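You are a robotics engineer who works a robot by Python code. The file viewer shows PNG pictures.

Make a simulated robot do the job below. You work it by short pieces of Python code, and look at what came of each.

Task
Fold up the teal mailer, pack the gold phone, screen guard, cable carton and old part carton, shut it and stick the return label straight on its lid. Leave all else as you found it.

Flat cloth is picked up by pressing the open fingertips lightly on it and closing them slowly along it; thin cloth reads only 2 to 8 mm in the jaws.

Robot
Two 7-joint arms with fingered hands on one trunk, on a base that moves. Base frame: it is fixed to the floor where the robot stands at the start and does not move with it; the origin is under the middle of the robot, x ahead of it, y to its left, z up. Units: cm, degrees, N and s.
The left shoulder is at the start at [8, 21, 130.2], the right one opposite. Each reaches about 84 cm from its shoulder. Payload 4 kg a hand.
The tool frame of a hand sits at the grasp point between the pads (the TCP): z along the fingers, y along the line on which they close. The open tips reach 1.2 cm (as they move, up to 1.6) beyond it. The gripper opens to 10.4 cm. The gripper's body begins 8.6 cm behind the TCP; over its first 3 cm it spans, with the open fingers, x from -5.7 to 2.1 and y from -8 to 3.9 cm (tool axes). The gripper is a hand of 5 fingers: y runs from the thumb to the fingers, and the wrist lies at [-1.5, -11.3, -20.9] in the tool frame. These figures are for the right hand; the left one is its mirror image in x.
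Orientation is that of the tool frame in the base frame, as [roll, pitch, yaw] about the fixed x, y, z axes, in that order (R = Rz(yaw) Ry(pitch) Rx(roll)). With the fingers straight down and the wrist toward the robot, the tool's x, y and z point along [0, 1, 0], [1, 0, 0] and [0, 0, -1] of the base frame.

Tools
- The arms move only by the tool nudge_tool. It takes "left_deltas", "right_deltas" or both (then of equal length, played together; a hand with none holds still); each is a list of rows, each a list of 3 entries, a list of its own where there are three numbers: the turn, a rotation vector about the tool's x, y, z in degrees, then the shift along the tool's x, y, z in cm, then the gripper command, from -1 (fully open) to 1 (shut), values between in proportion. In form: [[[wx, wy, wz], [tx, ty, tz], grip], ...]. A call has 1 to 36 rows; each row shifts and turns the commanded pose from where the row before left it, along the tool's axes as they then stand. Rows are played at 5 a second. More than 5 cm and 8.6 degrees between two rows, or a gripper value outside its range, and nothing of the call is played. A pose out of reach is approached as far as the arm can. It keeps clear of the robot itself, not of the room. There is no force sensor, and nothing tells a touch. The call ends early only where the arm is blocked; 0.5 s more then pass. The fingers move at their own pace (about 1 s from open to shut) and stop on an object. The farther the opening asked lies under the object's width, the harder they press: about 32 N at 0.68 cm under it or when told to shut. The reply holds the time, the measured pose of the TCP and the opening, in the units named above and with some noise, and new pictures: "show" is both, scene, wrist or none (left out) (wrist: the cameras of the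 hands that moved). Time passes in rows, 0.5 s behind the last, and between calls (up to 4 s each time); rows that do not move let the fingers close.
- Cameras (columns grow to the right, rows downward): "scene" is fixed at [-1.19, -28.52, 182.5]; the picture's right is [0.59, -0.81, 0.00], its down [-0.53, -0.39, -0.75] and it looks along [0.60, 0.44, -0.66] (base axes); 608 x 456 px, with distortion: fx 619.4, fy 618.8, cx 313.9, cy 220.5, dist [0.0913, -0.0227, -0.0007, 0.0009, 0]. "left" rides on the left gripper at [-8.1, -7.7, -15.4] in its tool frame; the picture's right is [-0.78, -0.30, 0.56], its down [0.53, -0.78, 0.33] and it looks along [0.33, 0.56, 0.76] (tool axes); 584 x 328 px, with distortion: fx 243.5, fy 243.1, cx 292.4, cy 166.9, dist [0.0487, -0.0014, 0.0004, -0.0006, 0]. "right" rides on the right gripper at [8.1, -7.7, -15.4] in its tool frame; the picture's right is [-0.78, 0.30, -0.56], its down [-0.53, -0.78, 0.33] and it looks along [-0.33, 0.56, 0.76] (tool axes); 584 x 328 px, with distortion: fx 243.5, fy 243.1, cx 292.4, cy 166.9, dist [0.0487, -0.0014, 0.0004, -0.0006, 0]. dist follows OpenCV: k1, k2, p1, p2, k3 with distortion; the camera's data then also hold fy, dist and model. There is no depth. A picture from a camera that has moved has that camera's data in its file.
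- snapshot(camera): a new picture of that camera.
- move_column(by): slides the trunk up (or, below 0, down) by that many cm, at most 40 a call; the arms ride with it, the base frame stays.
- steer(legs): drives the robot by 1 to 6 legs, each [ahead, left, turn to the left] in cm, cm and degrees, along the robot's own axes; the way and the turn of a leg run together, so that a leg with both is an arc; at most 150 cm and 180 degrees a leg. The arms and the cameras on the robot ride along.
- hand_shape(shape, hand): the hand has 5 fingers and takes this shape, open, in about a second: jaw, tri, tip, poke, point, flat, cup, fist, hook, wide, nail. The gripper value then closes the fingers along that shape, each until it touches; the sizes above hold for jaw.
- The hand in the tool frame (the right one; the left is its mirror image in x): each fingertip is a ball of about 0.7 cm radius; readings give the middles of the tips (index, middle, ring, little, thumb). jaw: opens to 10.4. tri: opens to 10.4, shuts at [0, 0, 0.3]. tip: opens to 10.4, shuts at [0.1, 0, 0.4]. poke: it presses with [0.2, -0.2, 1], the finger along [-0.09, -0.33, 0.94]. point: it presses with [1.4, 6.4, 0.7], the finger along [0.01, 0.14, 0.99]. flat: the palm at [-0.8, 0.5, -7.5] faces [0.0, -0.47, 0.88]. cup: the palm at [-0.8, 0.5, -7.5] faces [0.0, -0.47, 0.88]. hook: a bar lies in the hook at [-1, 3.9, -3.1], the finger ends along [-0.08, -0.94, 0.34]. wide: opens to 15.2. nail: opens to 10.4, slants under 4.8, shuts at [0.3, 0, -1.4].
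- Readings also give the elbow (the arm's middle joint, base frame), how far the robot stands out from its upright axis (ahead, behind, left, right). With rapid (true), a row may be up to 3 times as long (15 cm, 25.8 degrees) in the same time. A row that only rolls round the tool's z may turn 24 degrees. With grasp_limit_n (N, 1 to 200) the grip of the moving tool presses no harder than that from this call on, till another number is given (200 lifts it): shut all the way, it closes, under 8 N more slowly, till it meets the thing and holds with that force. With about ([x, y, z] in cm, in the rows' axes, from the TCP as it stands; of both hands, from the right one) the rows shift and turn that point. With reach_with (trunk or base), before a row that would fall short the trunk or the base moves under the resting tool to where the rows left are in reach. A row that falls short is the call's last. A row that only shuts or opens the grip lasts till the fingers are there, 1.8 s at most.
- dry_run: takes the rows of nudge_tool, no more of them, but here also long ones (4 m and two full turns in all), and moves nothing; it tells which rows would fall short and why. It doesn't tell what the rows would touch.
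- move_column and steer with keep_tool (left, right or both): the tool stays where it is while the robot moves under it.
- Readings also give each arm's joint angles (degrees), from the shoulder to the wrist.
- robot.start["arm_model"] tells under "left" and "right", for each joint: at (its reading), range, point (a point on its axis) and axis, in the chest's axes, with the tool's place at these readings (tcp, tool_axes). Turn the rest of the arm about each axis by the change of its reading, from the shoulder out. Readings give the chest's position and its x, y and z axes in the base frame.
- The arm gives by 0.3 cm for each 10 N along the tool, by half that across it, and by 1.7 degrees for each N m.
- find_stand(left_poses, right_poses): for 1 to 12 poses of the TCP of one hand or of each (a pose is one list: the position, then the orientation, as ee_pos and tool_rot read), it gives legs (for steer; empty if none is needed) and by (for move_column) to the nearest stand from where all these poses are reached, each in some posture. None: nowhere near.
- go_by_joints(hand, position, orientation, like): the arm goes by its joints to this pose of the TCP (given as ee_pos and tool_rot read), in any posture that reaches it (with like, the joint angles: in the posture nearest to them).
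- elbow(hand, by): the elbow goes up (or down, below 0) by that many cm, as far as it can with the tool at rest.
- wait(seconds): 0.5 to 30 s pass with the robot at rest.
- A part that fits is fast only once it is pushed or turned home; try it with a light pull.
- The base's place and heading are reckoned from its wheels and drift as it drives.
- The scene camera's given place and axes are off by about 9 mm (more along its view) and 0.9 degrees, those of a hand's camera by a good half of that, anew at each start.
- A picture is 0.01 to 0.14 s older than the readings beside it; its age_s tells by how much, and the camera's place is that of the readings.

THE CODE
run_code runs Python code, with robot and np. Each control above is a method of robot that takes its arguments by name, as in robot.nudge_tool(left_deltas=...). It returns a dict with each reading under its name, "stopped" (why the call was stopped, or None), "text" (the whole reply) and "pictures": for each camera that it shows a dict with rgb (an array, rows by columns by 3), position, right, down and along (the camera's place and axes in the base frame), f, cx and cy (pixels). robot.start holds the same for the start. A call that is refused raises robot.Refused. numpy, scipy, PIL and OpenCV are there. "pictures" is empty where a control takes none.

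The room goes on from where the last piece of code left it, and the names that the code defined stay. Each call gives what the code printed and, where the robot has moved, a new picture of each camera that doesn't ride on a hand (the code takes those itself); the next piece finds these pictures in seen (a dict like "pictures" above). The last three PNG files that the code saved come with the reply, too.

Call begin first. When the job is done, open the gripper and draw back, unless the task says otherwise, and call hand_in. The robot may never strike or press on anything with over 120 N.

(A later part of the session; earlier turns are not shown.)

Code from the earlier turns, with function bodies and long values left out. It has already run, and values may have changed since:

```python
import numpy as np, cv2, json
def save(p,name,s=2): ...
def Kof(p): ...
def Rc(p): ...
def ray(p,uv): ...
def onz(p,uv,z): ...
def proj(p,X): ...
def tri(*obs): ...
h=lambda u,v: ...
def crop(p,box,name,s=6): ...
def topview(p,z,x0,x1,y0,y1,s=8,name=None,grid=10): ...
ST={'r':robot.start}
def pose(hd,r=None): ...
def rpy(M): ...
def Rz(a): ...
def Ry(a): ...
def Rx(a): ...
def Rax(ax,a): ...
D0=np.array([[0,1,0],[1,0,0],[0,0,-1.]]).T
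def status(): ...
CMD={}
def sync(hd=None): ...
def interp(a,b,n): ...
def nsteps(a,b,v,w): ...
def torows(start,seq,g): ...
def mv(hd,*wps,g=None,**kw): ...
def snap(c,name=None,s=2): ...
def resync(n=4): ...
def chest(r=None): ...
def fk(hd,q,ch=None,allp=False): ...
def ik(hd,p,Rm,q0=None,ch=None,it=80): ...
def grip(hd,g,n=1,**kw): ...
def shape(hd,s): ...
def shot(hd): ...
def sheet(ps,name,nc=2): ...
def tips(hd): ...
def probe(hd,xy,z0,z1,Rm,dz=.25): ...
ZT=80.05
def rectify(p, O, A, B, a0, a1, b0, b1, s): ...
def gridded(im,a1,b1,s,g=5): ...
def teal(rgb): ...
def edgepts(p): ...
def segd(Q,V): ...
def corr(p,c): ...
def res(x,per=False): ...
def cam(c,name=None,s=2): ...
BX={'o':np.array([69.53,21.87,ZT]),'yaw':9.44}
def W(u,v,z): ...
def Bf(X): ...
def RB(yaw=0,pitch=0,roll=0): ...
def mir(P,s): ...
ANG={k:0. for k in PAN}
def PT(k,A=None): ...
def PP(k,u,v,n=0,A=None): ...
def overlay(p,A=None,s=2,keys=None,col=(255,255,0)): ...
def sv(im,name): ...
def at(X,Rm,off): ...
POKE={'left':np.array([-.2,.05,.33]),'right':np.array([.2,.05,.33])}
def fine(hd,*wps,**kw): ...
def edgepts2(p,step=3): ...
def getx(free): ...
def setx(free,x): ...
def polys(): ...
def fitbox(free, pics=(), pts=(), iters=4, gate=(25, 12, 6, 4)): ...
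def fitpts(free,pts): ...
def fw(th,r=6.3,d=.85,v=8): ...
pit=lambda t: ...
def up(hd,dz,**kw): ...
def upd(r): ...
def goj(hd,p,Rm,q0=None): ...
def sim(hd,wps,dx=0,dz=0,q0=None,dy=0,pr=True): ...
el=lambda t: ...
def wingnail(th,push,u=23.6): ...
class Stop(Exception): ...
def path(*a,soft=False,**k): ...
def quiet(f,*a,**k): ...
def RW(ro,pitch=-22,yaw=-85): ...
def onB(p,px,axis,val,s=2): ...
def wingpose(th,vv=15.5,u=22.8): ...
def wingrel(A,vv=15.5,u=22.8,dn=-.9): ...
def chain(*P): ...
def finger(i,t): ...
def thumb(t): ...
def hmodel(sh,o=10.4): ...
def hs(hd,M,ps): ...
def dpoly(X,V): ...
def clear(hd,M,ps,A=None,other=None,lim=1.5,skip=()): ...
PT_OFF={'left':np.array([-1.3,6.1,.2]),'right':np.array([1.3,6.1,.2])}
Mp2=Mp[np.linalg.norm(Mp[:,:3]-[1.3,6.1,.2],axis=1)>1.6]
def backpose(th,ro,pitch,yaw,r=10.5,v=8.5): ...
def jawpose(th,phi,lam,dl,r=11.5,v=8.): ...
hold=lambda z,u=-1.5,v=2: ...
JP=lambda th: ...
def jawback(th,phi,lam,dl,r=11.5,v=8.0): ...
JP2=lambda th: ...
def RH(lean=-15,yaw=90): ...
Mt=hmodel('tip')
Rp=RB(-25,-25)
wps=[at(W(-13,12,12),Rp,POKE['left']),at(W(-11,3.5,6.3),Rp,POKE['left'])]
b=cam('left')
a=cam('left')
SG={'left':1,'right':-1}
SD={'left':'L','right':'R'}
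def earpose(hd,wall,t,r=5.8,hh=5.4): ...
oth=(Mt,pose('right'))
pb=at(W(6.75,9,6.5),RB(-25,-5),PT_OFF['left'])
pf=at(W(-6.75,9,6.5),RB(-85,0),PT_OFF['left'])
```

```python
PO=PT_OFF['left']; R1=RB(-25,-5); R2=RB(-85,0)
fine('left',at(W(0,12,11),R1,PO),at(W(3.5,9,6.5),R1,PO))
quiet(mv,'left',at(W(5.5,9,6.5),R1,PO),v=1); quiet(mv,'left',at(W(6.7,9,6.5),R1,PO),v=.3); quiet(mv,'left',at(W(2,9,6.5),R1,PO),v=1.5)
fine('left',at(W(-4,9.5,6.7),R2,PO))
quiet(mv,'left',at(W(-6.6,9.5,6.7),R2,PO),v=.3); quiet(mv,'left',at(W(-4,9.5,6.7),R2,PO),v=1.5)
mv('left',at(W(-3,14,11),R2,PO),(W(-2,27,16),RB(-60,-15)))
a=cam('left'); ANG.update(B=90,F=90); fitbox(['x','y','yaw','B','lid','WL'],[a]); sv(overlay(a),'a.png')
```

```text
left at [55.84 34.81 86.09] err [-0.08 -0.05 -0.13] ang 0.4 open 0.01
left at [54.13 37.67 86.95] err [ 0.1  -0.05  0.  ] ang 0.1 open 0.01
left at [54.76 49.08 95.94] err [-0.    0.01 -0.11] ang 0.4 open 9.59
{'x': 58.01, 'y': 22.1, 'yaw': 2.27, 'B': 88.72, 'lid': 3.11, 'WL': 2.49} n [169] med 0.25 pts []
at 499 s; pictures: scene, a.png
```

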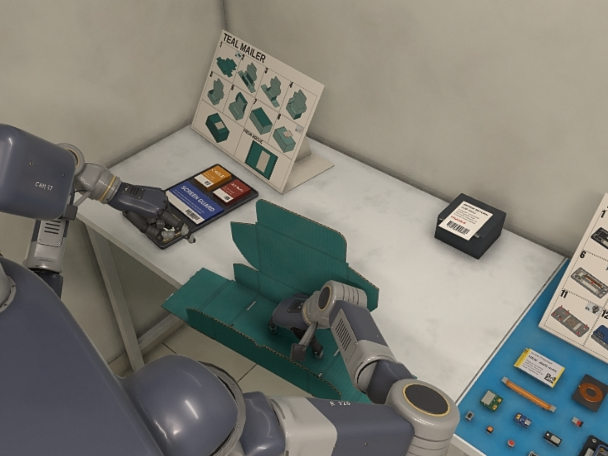

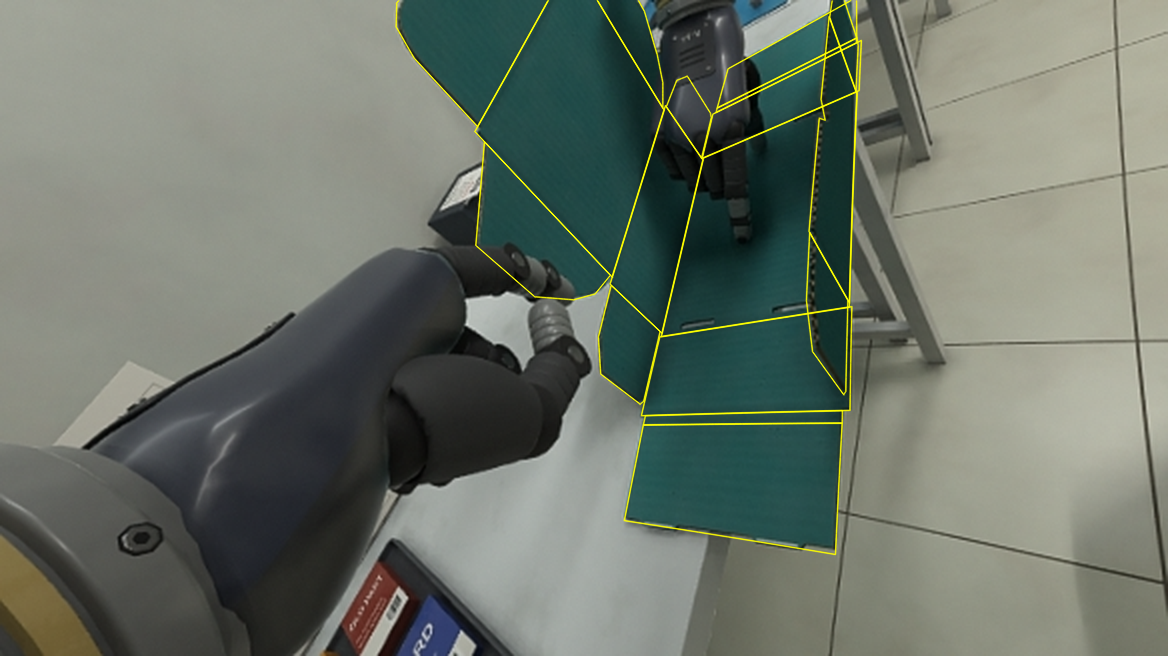

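```python
ANG['F']=89
def earp(hd,wall,t): return earpose(hd,wall,t,r=np.interp(t,[0,40,88,128],[5.8,5.6,4.7,6.2]),hh=5.2)[0]
def doear(hd,wall,tmax=128,pics=(90,)):
    p0=earp(hd,wall,-16); ev=Rz(BX['yaw'])[:,1]*SG[hd]; ims=[]
    quiet(fine,hd,(p0[0]+ev*5+[0,0,6],p0[1]),(p0[0]+ev*3,p0[1]),p0)
    ts=[-5,8,20,35,50,65,78,90,100,110,120,tmax]
    quiet(mv,hd,*[earp(hd,wall,t) for t in ts[:8]],v=1); ims.append(overlay(cam(hd),{**ANG,wall+'e'+SD[hd]:90},s=1))
    quiet(mv,hd,*[earp(hd,wall,t) for t in ts[8:]],v=.8); ims.append(overlay(cam(hd),{**ANG,wall+'e'+SD[hd]:tmax},s=1))
    quiet(mv,hd,*[earpose(hd,wall,t,r=6.2,hh=5.2)[0] for t in (115,100,85,72)],v=1.2)
    p,Rm=CMD[hd]; quiet(mv,hd,(p+ev*3+[0,0,5],Rm))
    return ims
VIEWL=lambda:(W(-2,27,16),RB(-60,-15))
ims=doear('left','B'); mv('left',VIEWL()); a=cam('left'); ANG['BeL']=90; fitbox(['x','y','yaw','B','lid','WL'],[a])
sv(np.vstack([np.hstack(ims),overlay(a)]),'a.png')
```

```text
left at [54.93 48.88 95.97] err [-0.01 -0.12 -0.08] ang 0.8 open 0.01
{'x': 57.22, 'y': 17.74, 'yaw': 5.09, 'B': 89.04, 'lid': -39.09, 'WL': 2.49} n [48] med 1.55 pts []
at 518 s; pictures: scene, a.png
```

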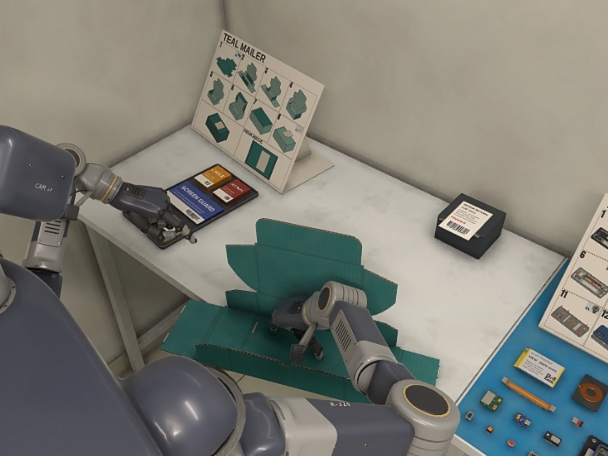

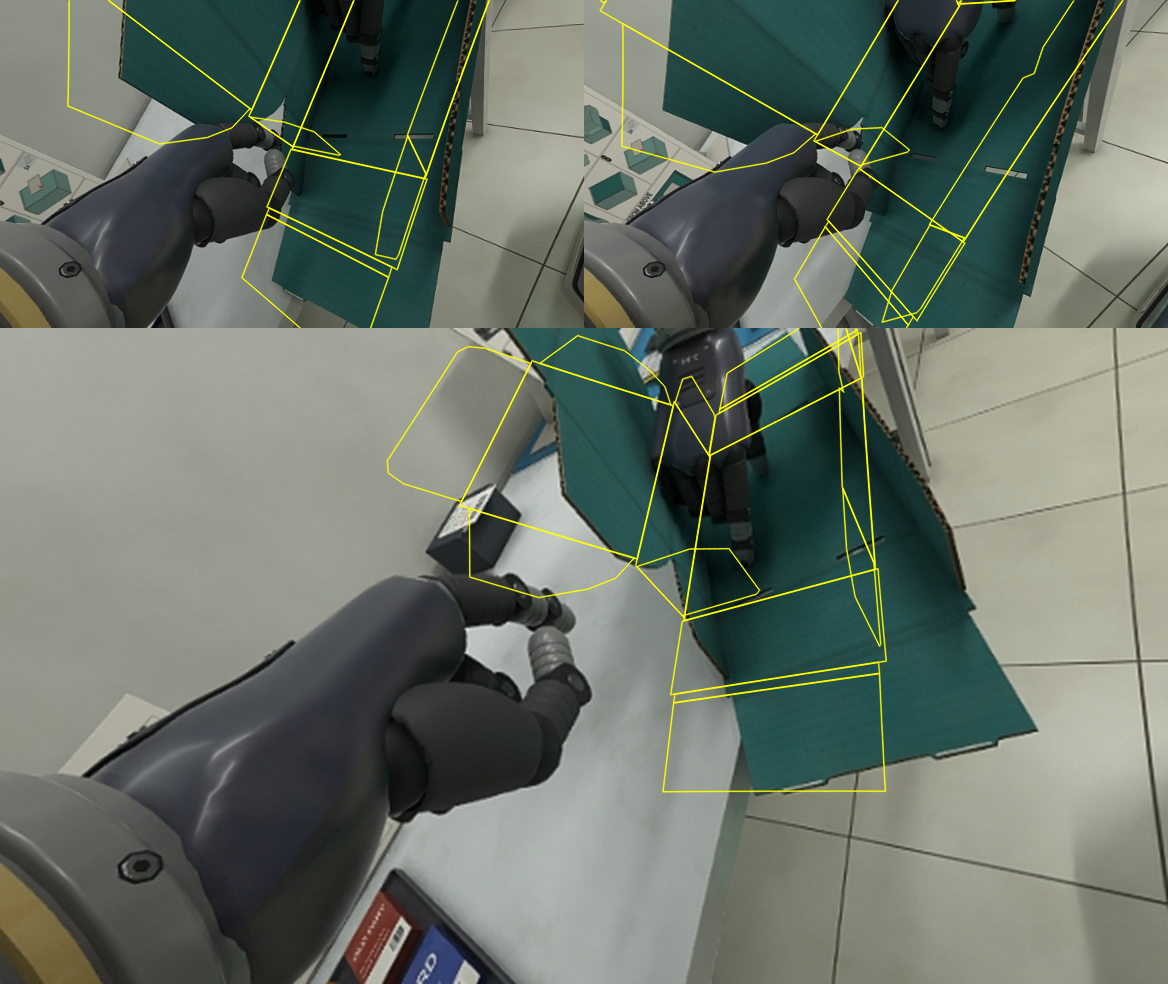

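```python
sc=cam('scene'); ANG.update(B=89,lid=3,WL=2,BeL=0,F=89); BX['o'][:2]=[54.5,21]; BX['yaw']=22
fitbox(['x','y','yaw'],[sc,a],gate=(30,15,8,4)); fitbox(['x','y','yaw','B','lid','WL','F','BeL'],[sc,a],gate=(8,6,4,4))
sv(overlay(a),'a.png'); sv(overlay(sc,s=3)[500:1300,400:1400],'c.png'); print(Bf(tips('right')[[0,4]]))
```

```text
{'x': 57.19, 'y': 17.23, 'yaw': 18.85} n [183, 161] med 0.91 pts []
{'x': 57.34, 'y': 17.23, 'yaw': 19.15, 'B': 93.77, 'lid': -3.12, 'WL': -4.58, 'F': 86.17, 'BeL': 2.3} n [184, 172] med 0.50 pts []
[[ 3.55  6.51  0.78]
 [ 0.16 -4.43  0.87]]
at 520 s; pictures: a.png, c.png
```

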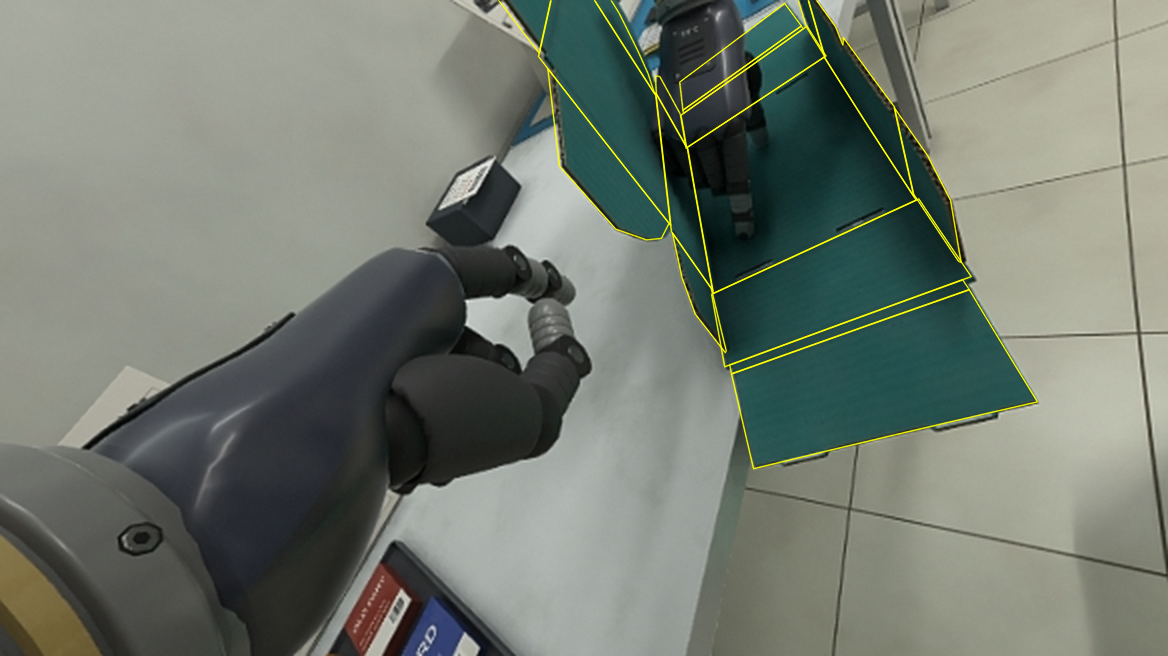

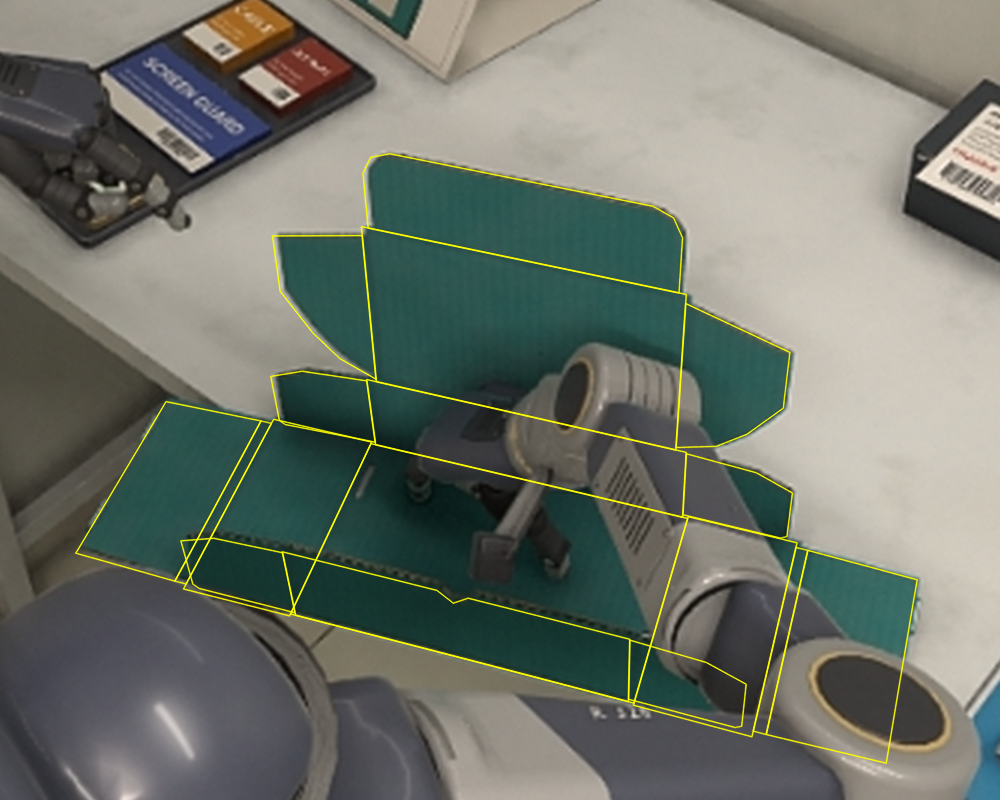

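```python
ANG.update(B=91,lid=1,WL=0,F=88,BeL=2)
p,Rm=CMD['right']; mv('right',(p+[0,0,1.5],Rm),v=.7); mv('right',(p+[-3.5,-1,3],Rm),(W(-3,-2,11),RH(-10,55)),v=1.5)
shape('right','jaw')
mv('right',(W(-7.4,-1,12),RB(0,0)))
b=cam('right'); a=cam('left'); fitbox(['x','y','yaw','B','lid','WL','F'],[a,b],gate=(12,8,4,4)); sv(overlay(b),'a.png')
print(clear('right',hmodel('jaw',5),(W(-7.4,-1,3),RB(0,0)),lim=2)); status()
```

```text
right at [58.76 18.99 81.74] err [ 0.07 -0.2  -0.21] ang 0.2 open 9.92
right at [55.16 14.33 90.71] err [-0.   -0.03 -0.34] ang 0.3 open 9.86
right at [50.6  13.83 92.15] err [-0.08 -0.03  0.1 ] ang 0.6 open 10.14
{'x': 57.06, 'y': 17.15, 'yaw': 18.41, 'B': 91.96, 'lid': -0.77, 'WL': -6.17, 'F': 87.88} n [201, 210] med 0.31 pts []
{'base': (1.6, (1, 3, 0)), 'table': (1.9, (1, 3, 0))}
left [55.0, 48.89, 95.95] [165.3, -0.6, 32.2] point open 0.01 q [43.2, 31.4, -11.7, 94.3, 63.1, -107.3, -60.9] elb [24.34, 52.09, 95.04]
right [50.6, 13.83, 92.15] [179.6, 0.0, 108.7] jaw open 10.14 q [45.0, 69.1, -100.2, 120.5, 33.2, -72.9, 62.6] elb [32.84, -20.82, 111.49]
base [6.39, 21.59, -0.3] chest [9.05, 21.42, 121.98] t 528.9
at 529 s; pictures: scene, a.png
```

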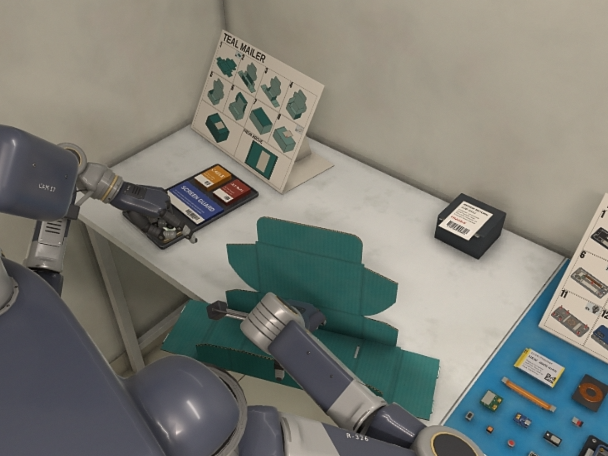

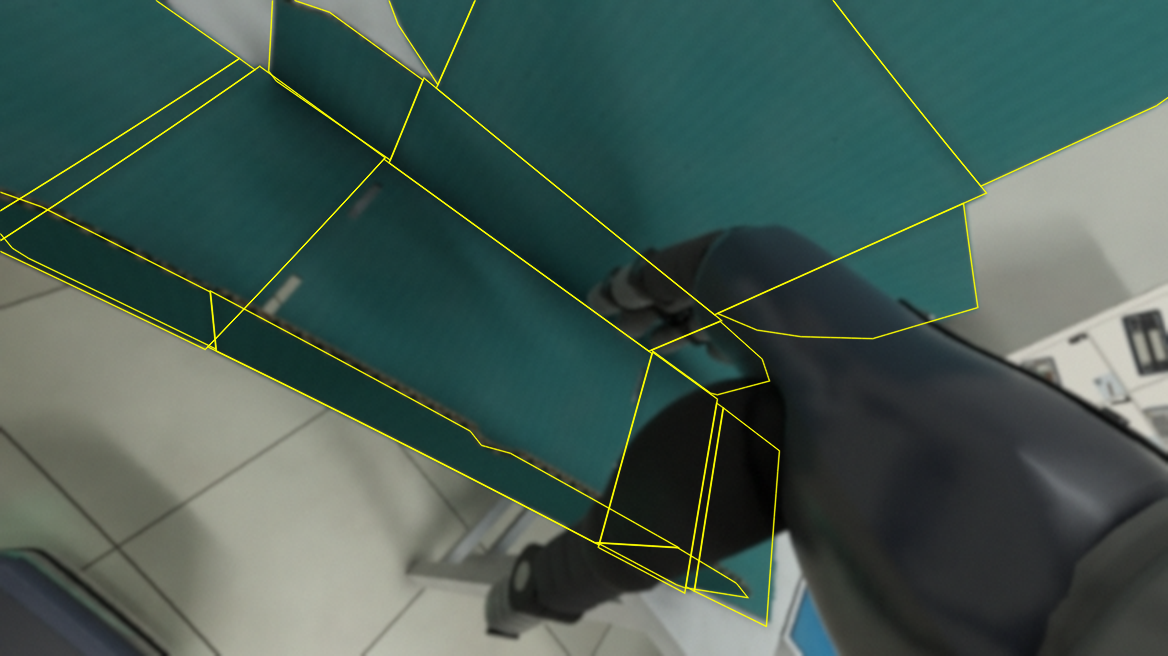

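```python
def pinchmove(hd,target,yaw,v=-1,z=3.3):
    quiet(fine,hd,(W(-7.45,v,10),RB(0,0)),g=.1)
    quiet(mv,hd,(W(-7.45,v,z),RB(0,0)),v=1.5)
    r=grip(hd,1,1,grasp_limit_n=12); print('opening',r[hd+'_opening'])
    o0,y0=BX['o'].copy(),BX['yaw']; wps=[]
    for k in np.linspace(0,1,7)[1:]:
        BX['o']=o0+(np.array([*target,ZT])-o0)*k; BX['yaw']=y0+(yaw-y0)*k; wps.append((W(-7.45,v,z),RB(0,0)))
    quiet(mv,hd,*wps,v=.8,w=2.5); grip(hd,.1,1); quiet(mv,hd,(W(-7.45,v,12),RB(0,0)),v=2)
pinchmove('right',(62,23),1)
b=cam('right'); a=cam('left'); fitbox(['x','y','yaw','B','lid','WL','F'],[a,b],gate=(15,8,4,4)); sheet([overlay(a),overlay(b)],'a.png',1)
```

```text
opening 0.03
{'x': 61.95, 'y': 21.71, 'yaw': -7.07, 'B': 98.31, 'lid': -8.69, 'WL': -2.74, 'F': 253.25} n [118, 177] med 0.53 pts []
at 541 s; pictures: scene, a.png
```

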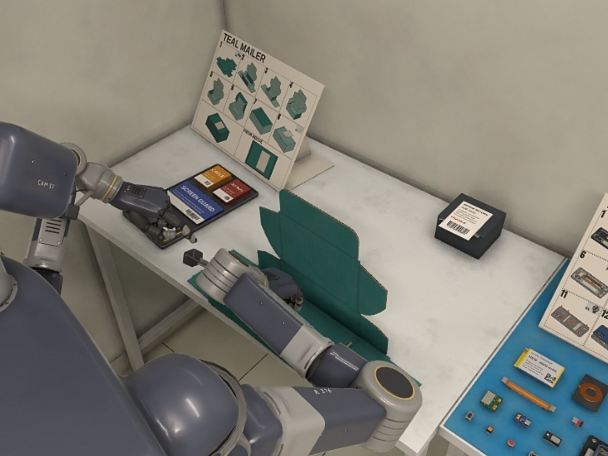

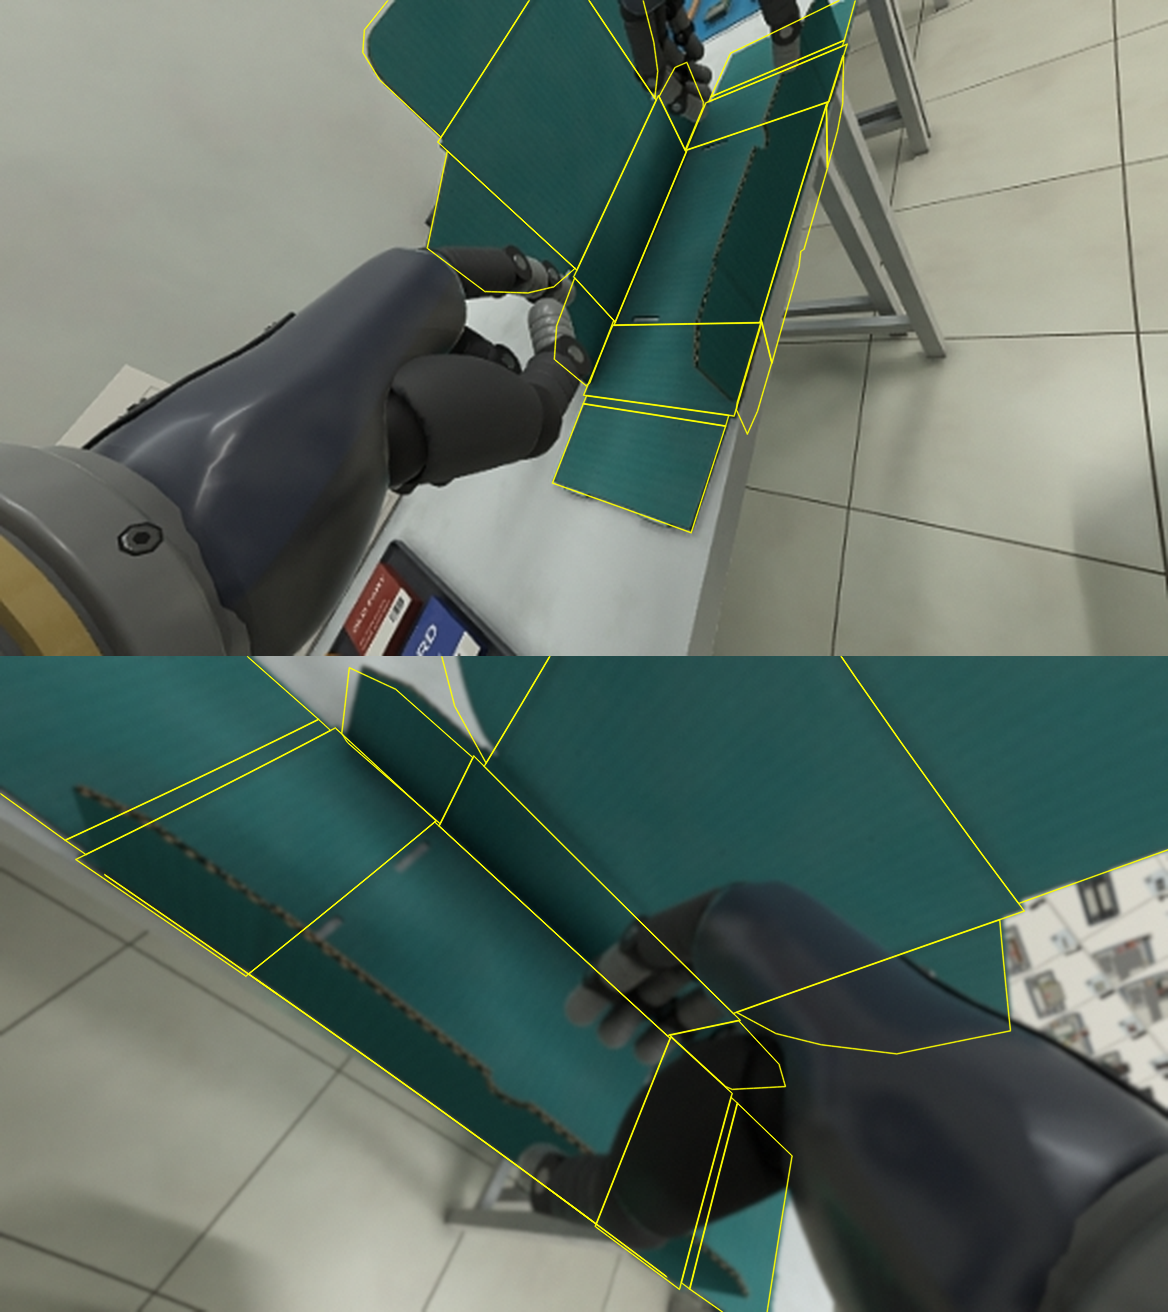

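```python
ANG.update(F=90,B=92,lid=-1,WL=-3,BeL=0)
fitpts(['F'],[(a,'FeL',(-13.02,18.2),(696,367)),(b,'FeL',(-13.02,18.2),(77,788-656)),(b,'FeR',(-13.02,-18.2),(746,1293-656))])
fitbox(['B','lid','WL','BeL'],[a,b],gate=(8,5,4,4))
shape('right','tip')
def hold2(hd,u=0,v=-3,lean=-12,press=.85,via=True):
    s=SG[hd]; R_=lambda l,y:Rz(BX['yaw'])@Ry(l)@Rz(-s*y)@D0
    quiet(fine,hd,*([(W(-3,v,12),R_(-10,50))] if via else []),(W(u-.5,v,9),R_(lean,88)),(W(u,v,2.6),R_(lean,88)))
    mv(hd,(W(u,v,1.2-press),R_(lean,88)),v=.7)
hold2('right',0,-3.5)
def earpose(hd,wall,t,r=5.8,hh=2.0):
    s=SG[hd]; k=wall+'e'+SD[hd]; A={**ANG,k:t}
    X=PP(k,(7.35+hh)*(1 if wall=='B' else -1),s*(11.1+r),-.85,A)
    yaw=np.interp(t,[0,20,90,135],[-92,-88,-58,-50]) if wall=='B' else np.interp(t,[0,90,135],[-55,-80,-90])
    return at(X,RB(s*yaw,-8),PT_OFF[hd]),A
oth=(Mt,pose('right'))
for wall in 'BF':
    for t in (-15,0,25,50,70,90,110,130):
        ps,A=earpose('left',wall,t); A[wall+'eL']=max(t,0); print(wall,t,clear('left',Mp2,ps,A,oth,lim=1.2,skip=('table','SL','base')))
```

```text
{'F': 92.0} [-2.8 -0.2 -2.9 -3.2  0.3 -0.7]
{'B': 91.31, 'lid': 1.5, 'WL': -4.58, 'BeL': 0.96} n [155, 198] med 0.66 pts []
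right at [61.34 18.34 80.83] err [-0.18  0.1   0.43] ang 0.2 open 10.41
B -15 {}
B 0 {'BeL': (0.0, (-1, 5, -2))}
B 25 {'BeL': (0.4, (-1, 5, -2))}
B 50 {'BeL': (0.6, (-1, 5, -2))}
B 70 {'BeL': (0.7, (-1, 5, -2))}
B 90 {'BeL': (0.8, (-1, 5, -2))}
B 110 {'BeL': (0.9, (-1, 5, -2))}
B 130 {'BeL': (0.9, (-1, 5, -2))}
F -15 {}
F 0 {'FeL': (0.6, (-1, 5, -2))}
F 25 {'FeL': (0.8, (-1, 5, -2))}
F 50 {'FeL': (0.9, (-1, 5, -2))}
F 70 {'FeL': (1.0, (-1, 5, -2))}
F 90 {'FeL': (1.0, (-1, 5, -2))}
F 110 {'FeL': (0.9, (-1, 5, -2))}
F 130 {'FeL': (0.7, (-1, 5, -2))}
at 548 s; pictures: scene
```

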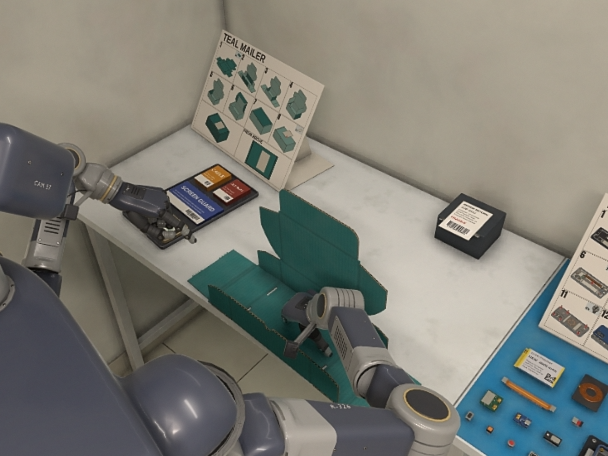

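```python
def earp(hd,wall,t): return earpose(hd,wall,t,r=np.interp(t,[0,40,88,128],[6.1,6.0,5.3,6.2]),hh=1.7)[0]
hd='left'; wall='B'; p0=earp(hd,wall,-16); ev=Rz(BX['yaw'])[:,1]; ims=[]
print(mv(hd,(p0[0]+ev*5+[0,0,8],p0[1]),(p0[0]+ev*3,p0[1]),p0,dry=True))
quiet(fine,hd,(p0[0]+ev*5+[0,0,8],p0[1]),(p0[0]+ev*3,p0[1]),p0)
for ts in ((-5,5,15,28),(38,48)):
    quiet(mv,hd,*[earp(hd,wall,t) for t in ts],v=.7); ims.append(overlay(cam(hd),{**ANG,'BeL':ts[-1]})); print(ST['r']['left_fingertips'][0])
sheet(ims,'a.png',1)
```

```text
left hand would fall short: row 6, 7, 8, 9, 10, 11 (row 6: joint 4 at its end (1 is at the shoulder); short by 1.6 cm and 3.0 degrees; no clear posture reaches the last pose from here; it does with the base 20.0 cm ahead and 0.0 to the left; with reach_with the robot looks for a place from which the rows are in reach)
left fingertips at the last pose, as now bent (base frame): [[73.6, 37.0, 82.3], [77.2, 44.2, 87.0], [78.7, 44.4, 87.6], [79.9, 44.3, 88.0], [73.8, 40.6, 84.5]]
Traceback (most recent call last):
  File "code18", line 6, in fine
    quiet(mv,hd,*wps,**kw); upd(robot.wait(seconds=.5)); sync(hd); return mv(hd,wps[-1],**kw)
    ~~~~~^^^^^^^^^^^^^^^^^
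  File "code37", line 9, in quiet
    with contextlib.redirect_stdout(io.StringIO()) as b: return f(*a,**k)
                                                                ~^^^^^^^^
  File "code5", line 40, in mv
    return path(L=list(wps),gl=g,**kw) if hd=='left' else path(R=list(wps),gr=g,**kw)
           ~~~~^^^^^^^^^^^^^^^^^^^^^^^
  File "code37", line 6, in path
    if isinstance(r,dict) and r.get('stopped') and not soft: raise Stop(r['stopped'])
                                                             ^^^^^^^^^^^^^^^^^^^^^^^^
Stop: [('left hand out of reach, approached as far as the arm can', 'row 6 (row 6: joint 4 at its end (1 is at the shoulder); short by 1.6 cm and 3.0 degrees)')]
at 551 s; pictures: scene
```

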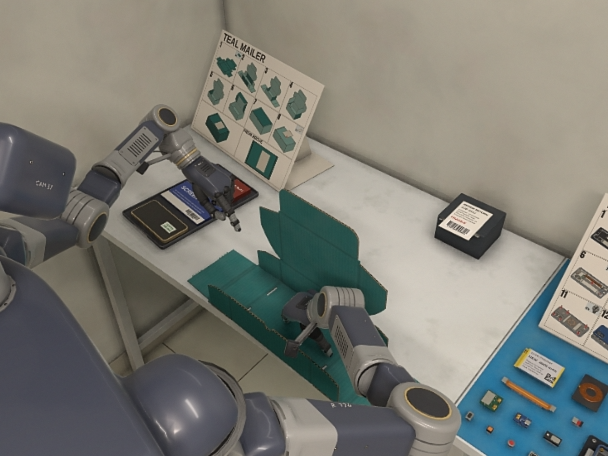

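```python
def restand(dx=0,dy=0,dz=0,turn=0):
    if dx or dy or turn: upd(robot.steer(legs=[[dx,dy,turn]],keep_tool='both'))
    if dz: upd(robot.move_column(by=dz,keep_tool='both'))
    resync(2)
sync('left'); mv('left',VIEWL()); up('right',2,v=1); restand(13,0,-2)
a=cam('left'); fitbox(['x','y','yaw','B','lid','WL'],[a],gate=(10,6,4,4))
hold2('right',0,-3.5,via=False) if False else None
quiet(fine,'right',(W(0,-3.5,2.4),RH(-12,88))); mv('right',(W(0,-3.5,.3),RH(-12,88)),v=.7)
p0=earp(hd,wall,-16); ims=[]
quiet(fine,hd,(p0[0]+ev*5+[0,0,8],p0[1]),(p0[0]+ev*3,p0[1]),p0)
for ts in ((-5,5,15,28),(38,48)):
    quiet(mv,hd,*[earp(hd,wall,t) for t in ts],v=.7); ims.append(overlay(cam(hd),{**ANG,'BeL':ts[-1]})); print(ST['r']['left_fingertips'][0])
sheet(ims,'a.png',1)
```

```text
left at [63.18 48.72 96.21] err [-0.11 -0.03  0.16] ang 0.9 open 0.01
right at [61.52 18.36 82.25] err [ 0.    0.12 -0.15] ang 0.2 open 9.82
{'x': 62.13, 'y': 21.74, 'yaw': -7.66, 'B': 92.55, 'lid': -1.3, 'WL': -6.1} n [190] med 0.28 pts []
right at [61.53 18.37 81.02] err [-0.13  0.1   0.67] ang 0.4 open 9.86
[-1.18, 6.18, 0.03]
[-1.41, 6.34, -0.02]
at 574 s; pictures: scene, a.png
```

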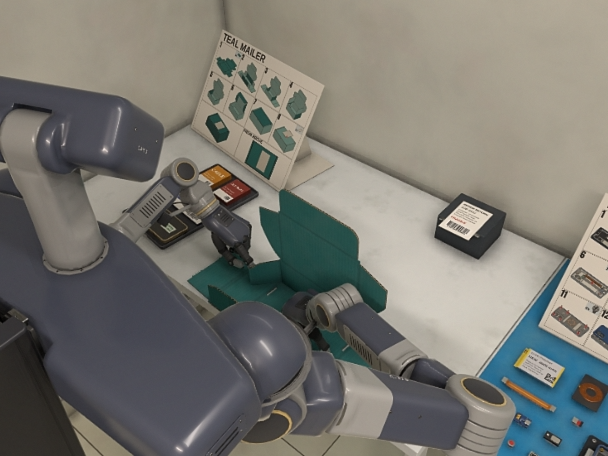

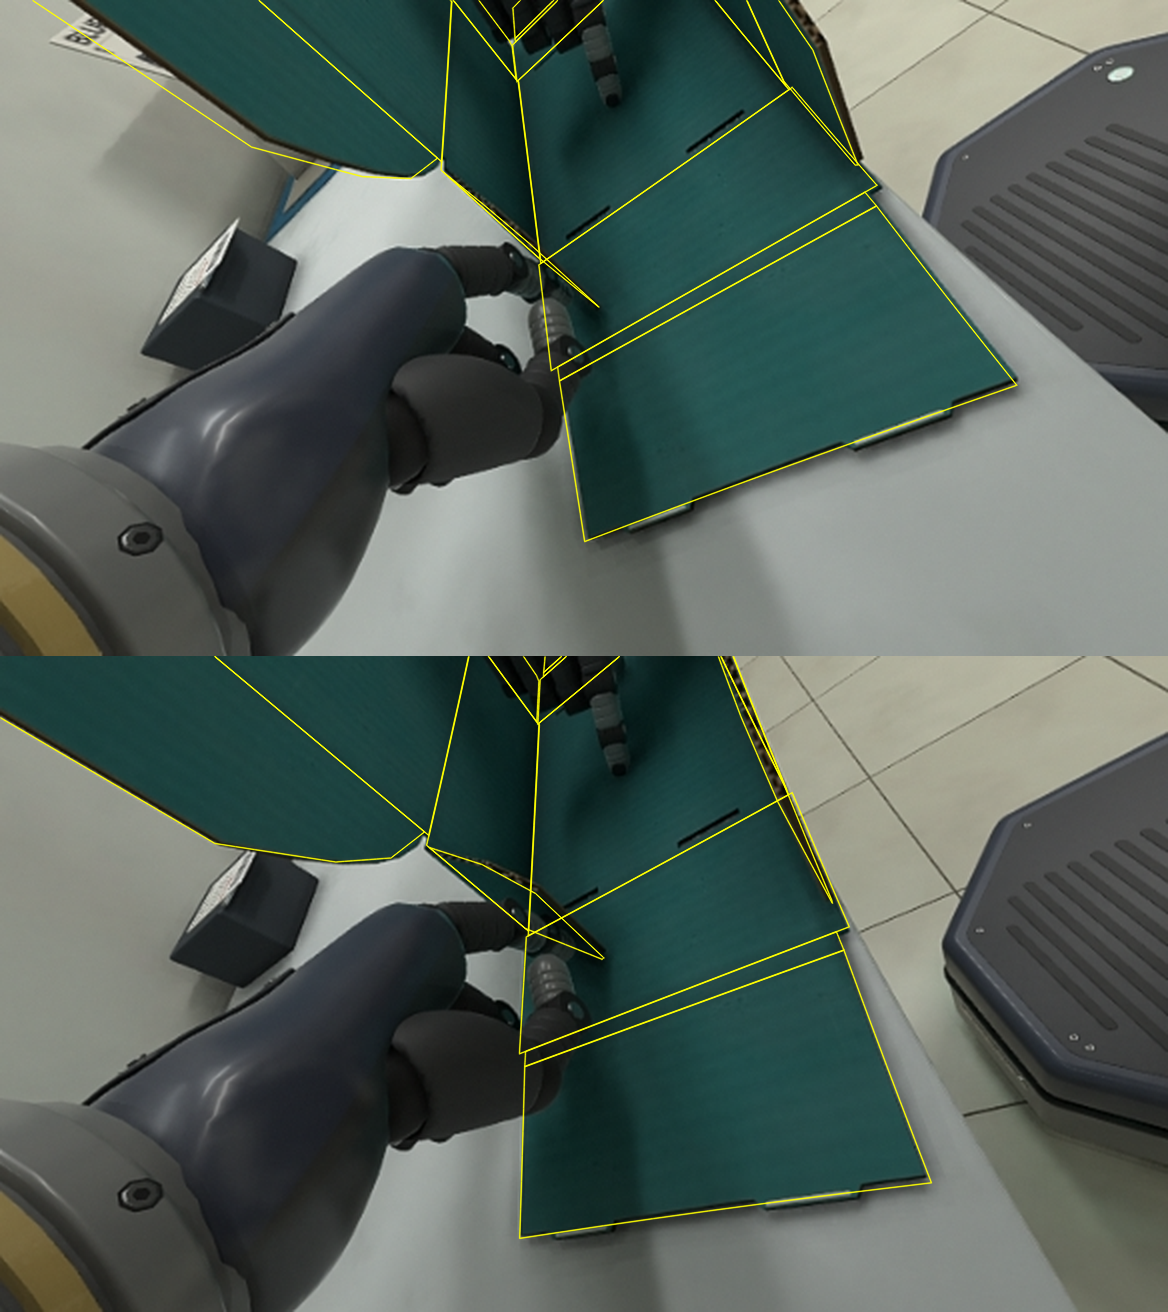

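```python
ims=[]
for ts in ((58,68,78,90),(100,110,120,130)):
    quiet(mv,hd,*[earp(hd,wall,t) for t in ts],v=.7); ims.append(overlay(cam(hd),{**ANG,'BeL':ts[-1]},s=1)); print(ST['r']['left_fingertips'][0])
quiet(mv,hd,*[earpose(hd,wall,t,r=6.2,hh=1.9)[0] for t in (115,100,85,72)],v=1.2)
p,Rm=CMD[hd]; quiet(mv,hd,(p+ev*3+[0,0,8],Rm),VIEWL())
a=cam('left'); ANG['BeL']=92; fitbox(['x','y','yaw','B','lid','WL'],[a],gate=(10,6,4,4))
sv(np.vstack([np.hstack(ims),overlay(a)]),'a.png')
```

```text
[-1.41, 6.34, -0.02]
[-1.52, 6.06, 0.0]
{'x': 62.15, 'y': 21.9, 'yaw': -7.62, 'B': 90.41, 'lid': 0.13, 'WL': -6.07} n [185] med 0.33 pts []
at 586 s; pictures: scene, a.png
```

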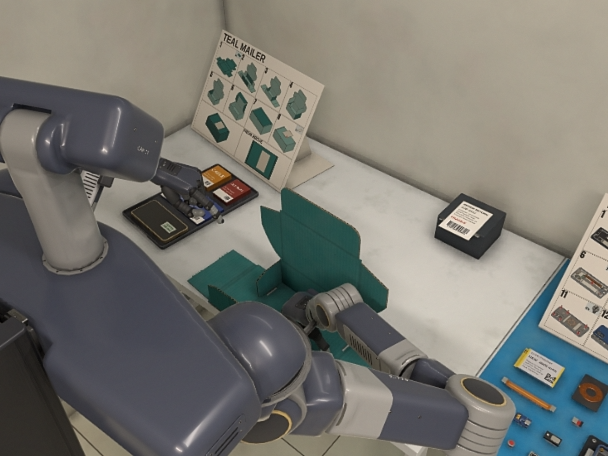

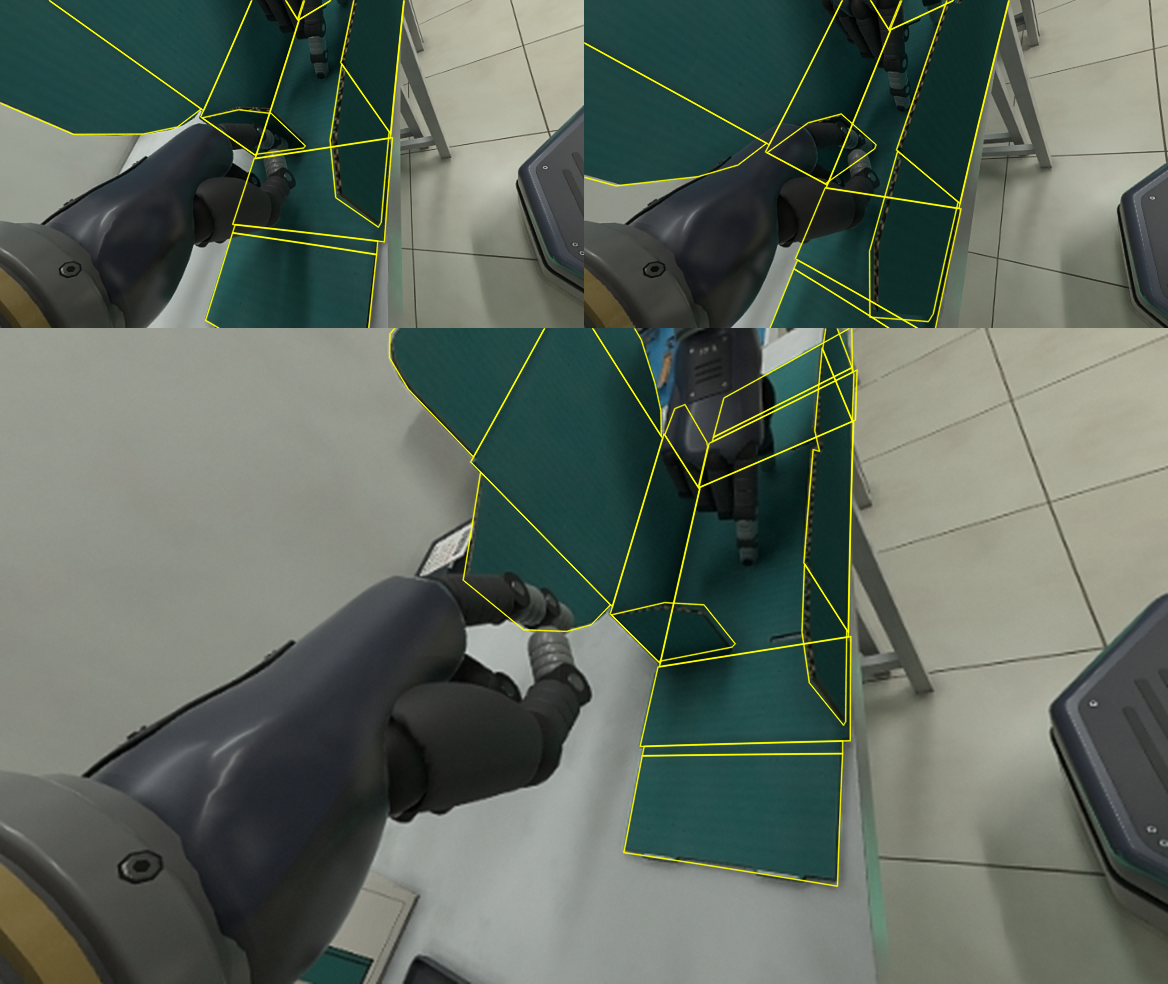

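```python
ANG.update(BeL=91,F=91); oth=(Mt,pose('right'))
for t in (-16,0,25,50,70,90,110,130):
    ps=earp('left','F',t); print(t,clear('left',Mp2,ps,{'FeL':max(t,0)},oth,lim=1.2,skip=('table','SL','base')))
p0=earp('left','F',-16); eu=Rz(BX['yaw'])[:,0]
print(mv('left',(p0[0]+ev*3+[0,0,9],p0[1]),p0,*[earp('left','F',t) for t in (0,30,60,90,130)],dry=True))
```

```text
-16 {}
0 {'FeL': (0.5, (-1, 5, -2))}
25 {'FeL': (0.8, (-1, 5, -2))}
50 {'FeL': (0.9, (-1, 5, -2))}
70 {'FeL': (1.0, (-1, 5, -2))}
90 {'FeL': (1.0, (-1, 5, -2))}
110 {'FeL': (0.9, (-1, 5, -2)), 'BeL': (1.0, (-1, 5, -3))}
130 {'FeL': (0.7, (-1, 5, -2)), 'BeL': (-0.8, (1, 3, -4))}
every row is in reach
left fingertips at the last pose, as now bent (base frame): [[61.2, 29.7, 82.2], [64.4, 37.1, 86.8], [65.9, 37.4, 87.4], [67.1, 37.3, 87.8], [61.1, 33.3, 84.4]]
at 588 s; pictures: scene
```

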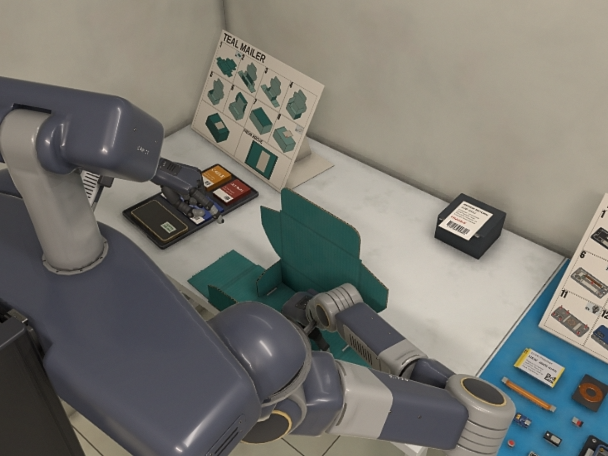

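```python
def doear(hd,wall,tmax=131):
    ev=Rz(BX['yaw'])[:,1]*SG[hd]; p0=earp(hd,wall,-16); ims=[]; k=wall+'e'+SD[hd]
    quiet(fine,hd,(p0[0]+ev*4+[0,0,9],p0[1]),(p0[0]+ev*2,p0[1]),p0)
    for ts in ((-5,5,15,28,38,48),(58,68,78,90,100,110,120,tmax)):
        quiet(mv,hd,*[earp(hd,wall,t) for t in ts],v=.7); ims.append(overlay(cam(hd),{**ANG,k:ts[-1]},s=1)); f=ST['r'][hd+'_fingertips'][0]; print(f)
        if np.linalg.norm(np.array(f)-PT_OFF[hd])>.7: sheet(ims,'a.png'); raise Stop('finger loaded')
    quiet(mv,hd,*[earpose(hd,wall,t,r=6.2,hh=1.9)[0] for t in (115,100,85,72)],v=1.2)
    p,Rm=CMD[hd]; quiet(mv,hd,(p+ev*3+[0,0,8],Rm)); ANG[k]=92
    return ims
ims=doear('left','F'); quiet(mv,'left',VIEWL())
a=cam('left'); fitbox(['x','y','yaw','B','lid','WL'],[a],gate=(10,6,4,4))
sv(np.vstack([np.hstack(ims),overlay(a)]),'a.png'); save(a,'b.png')
```

```text
[-1.37, 6.34, -0.04]
[-1.34, 6.33, 0.02]
{'x': 62.04, 'y': 21.98, 'yaw': -7.63, 'B': 91.22, 'lid': -0.79, 'WL': -2.52} n [180] med 0.29 pts []
at 605 s; pictures: scene, a.png, b.png
```

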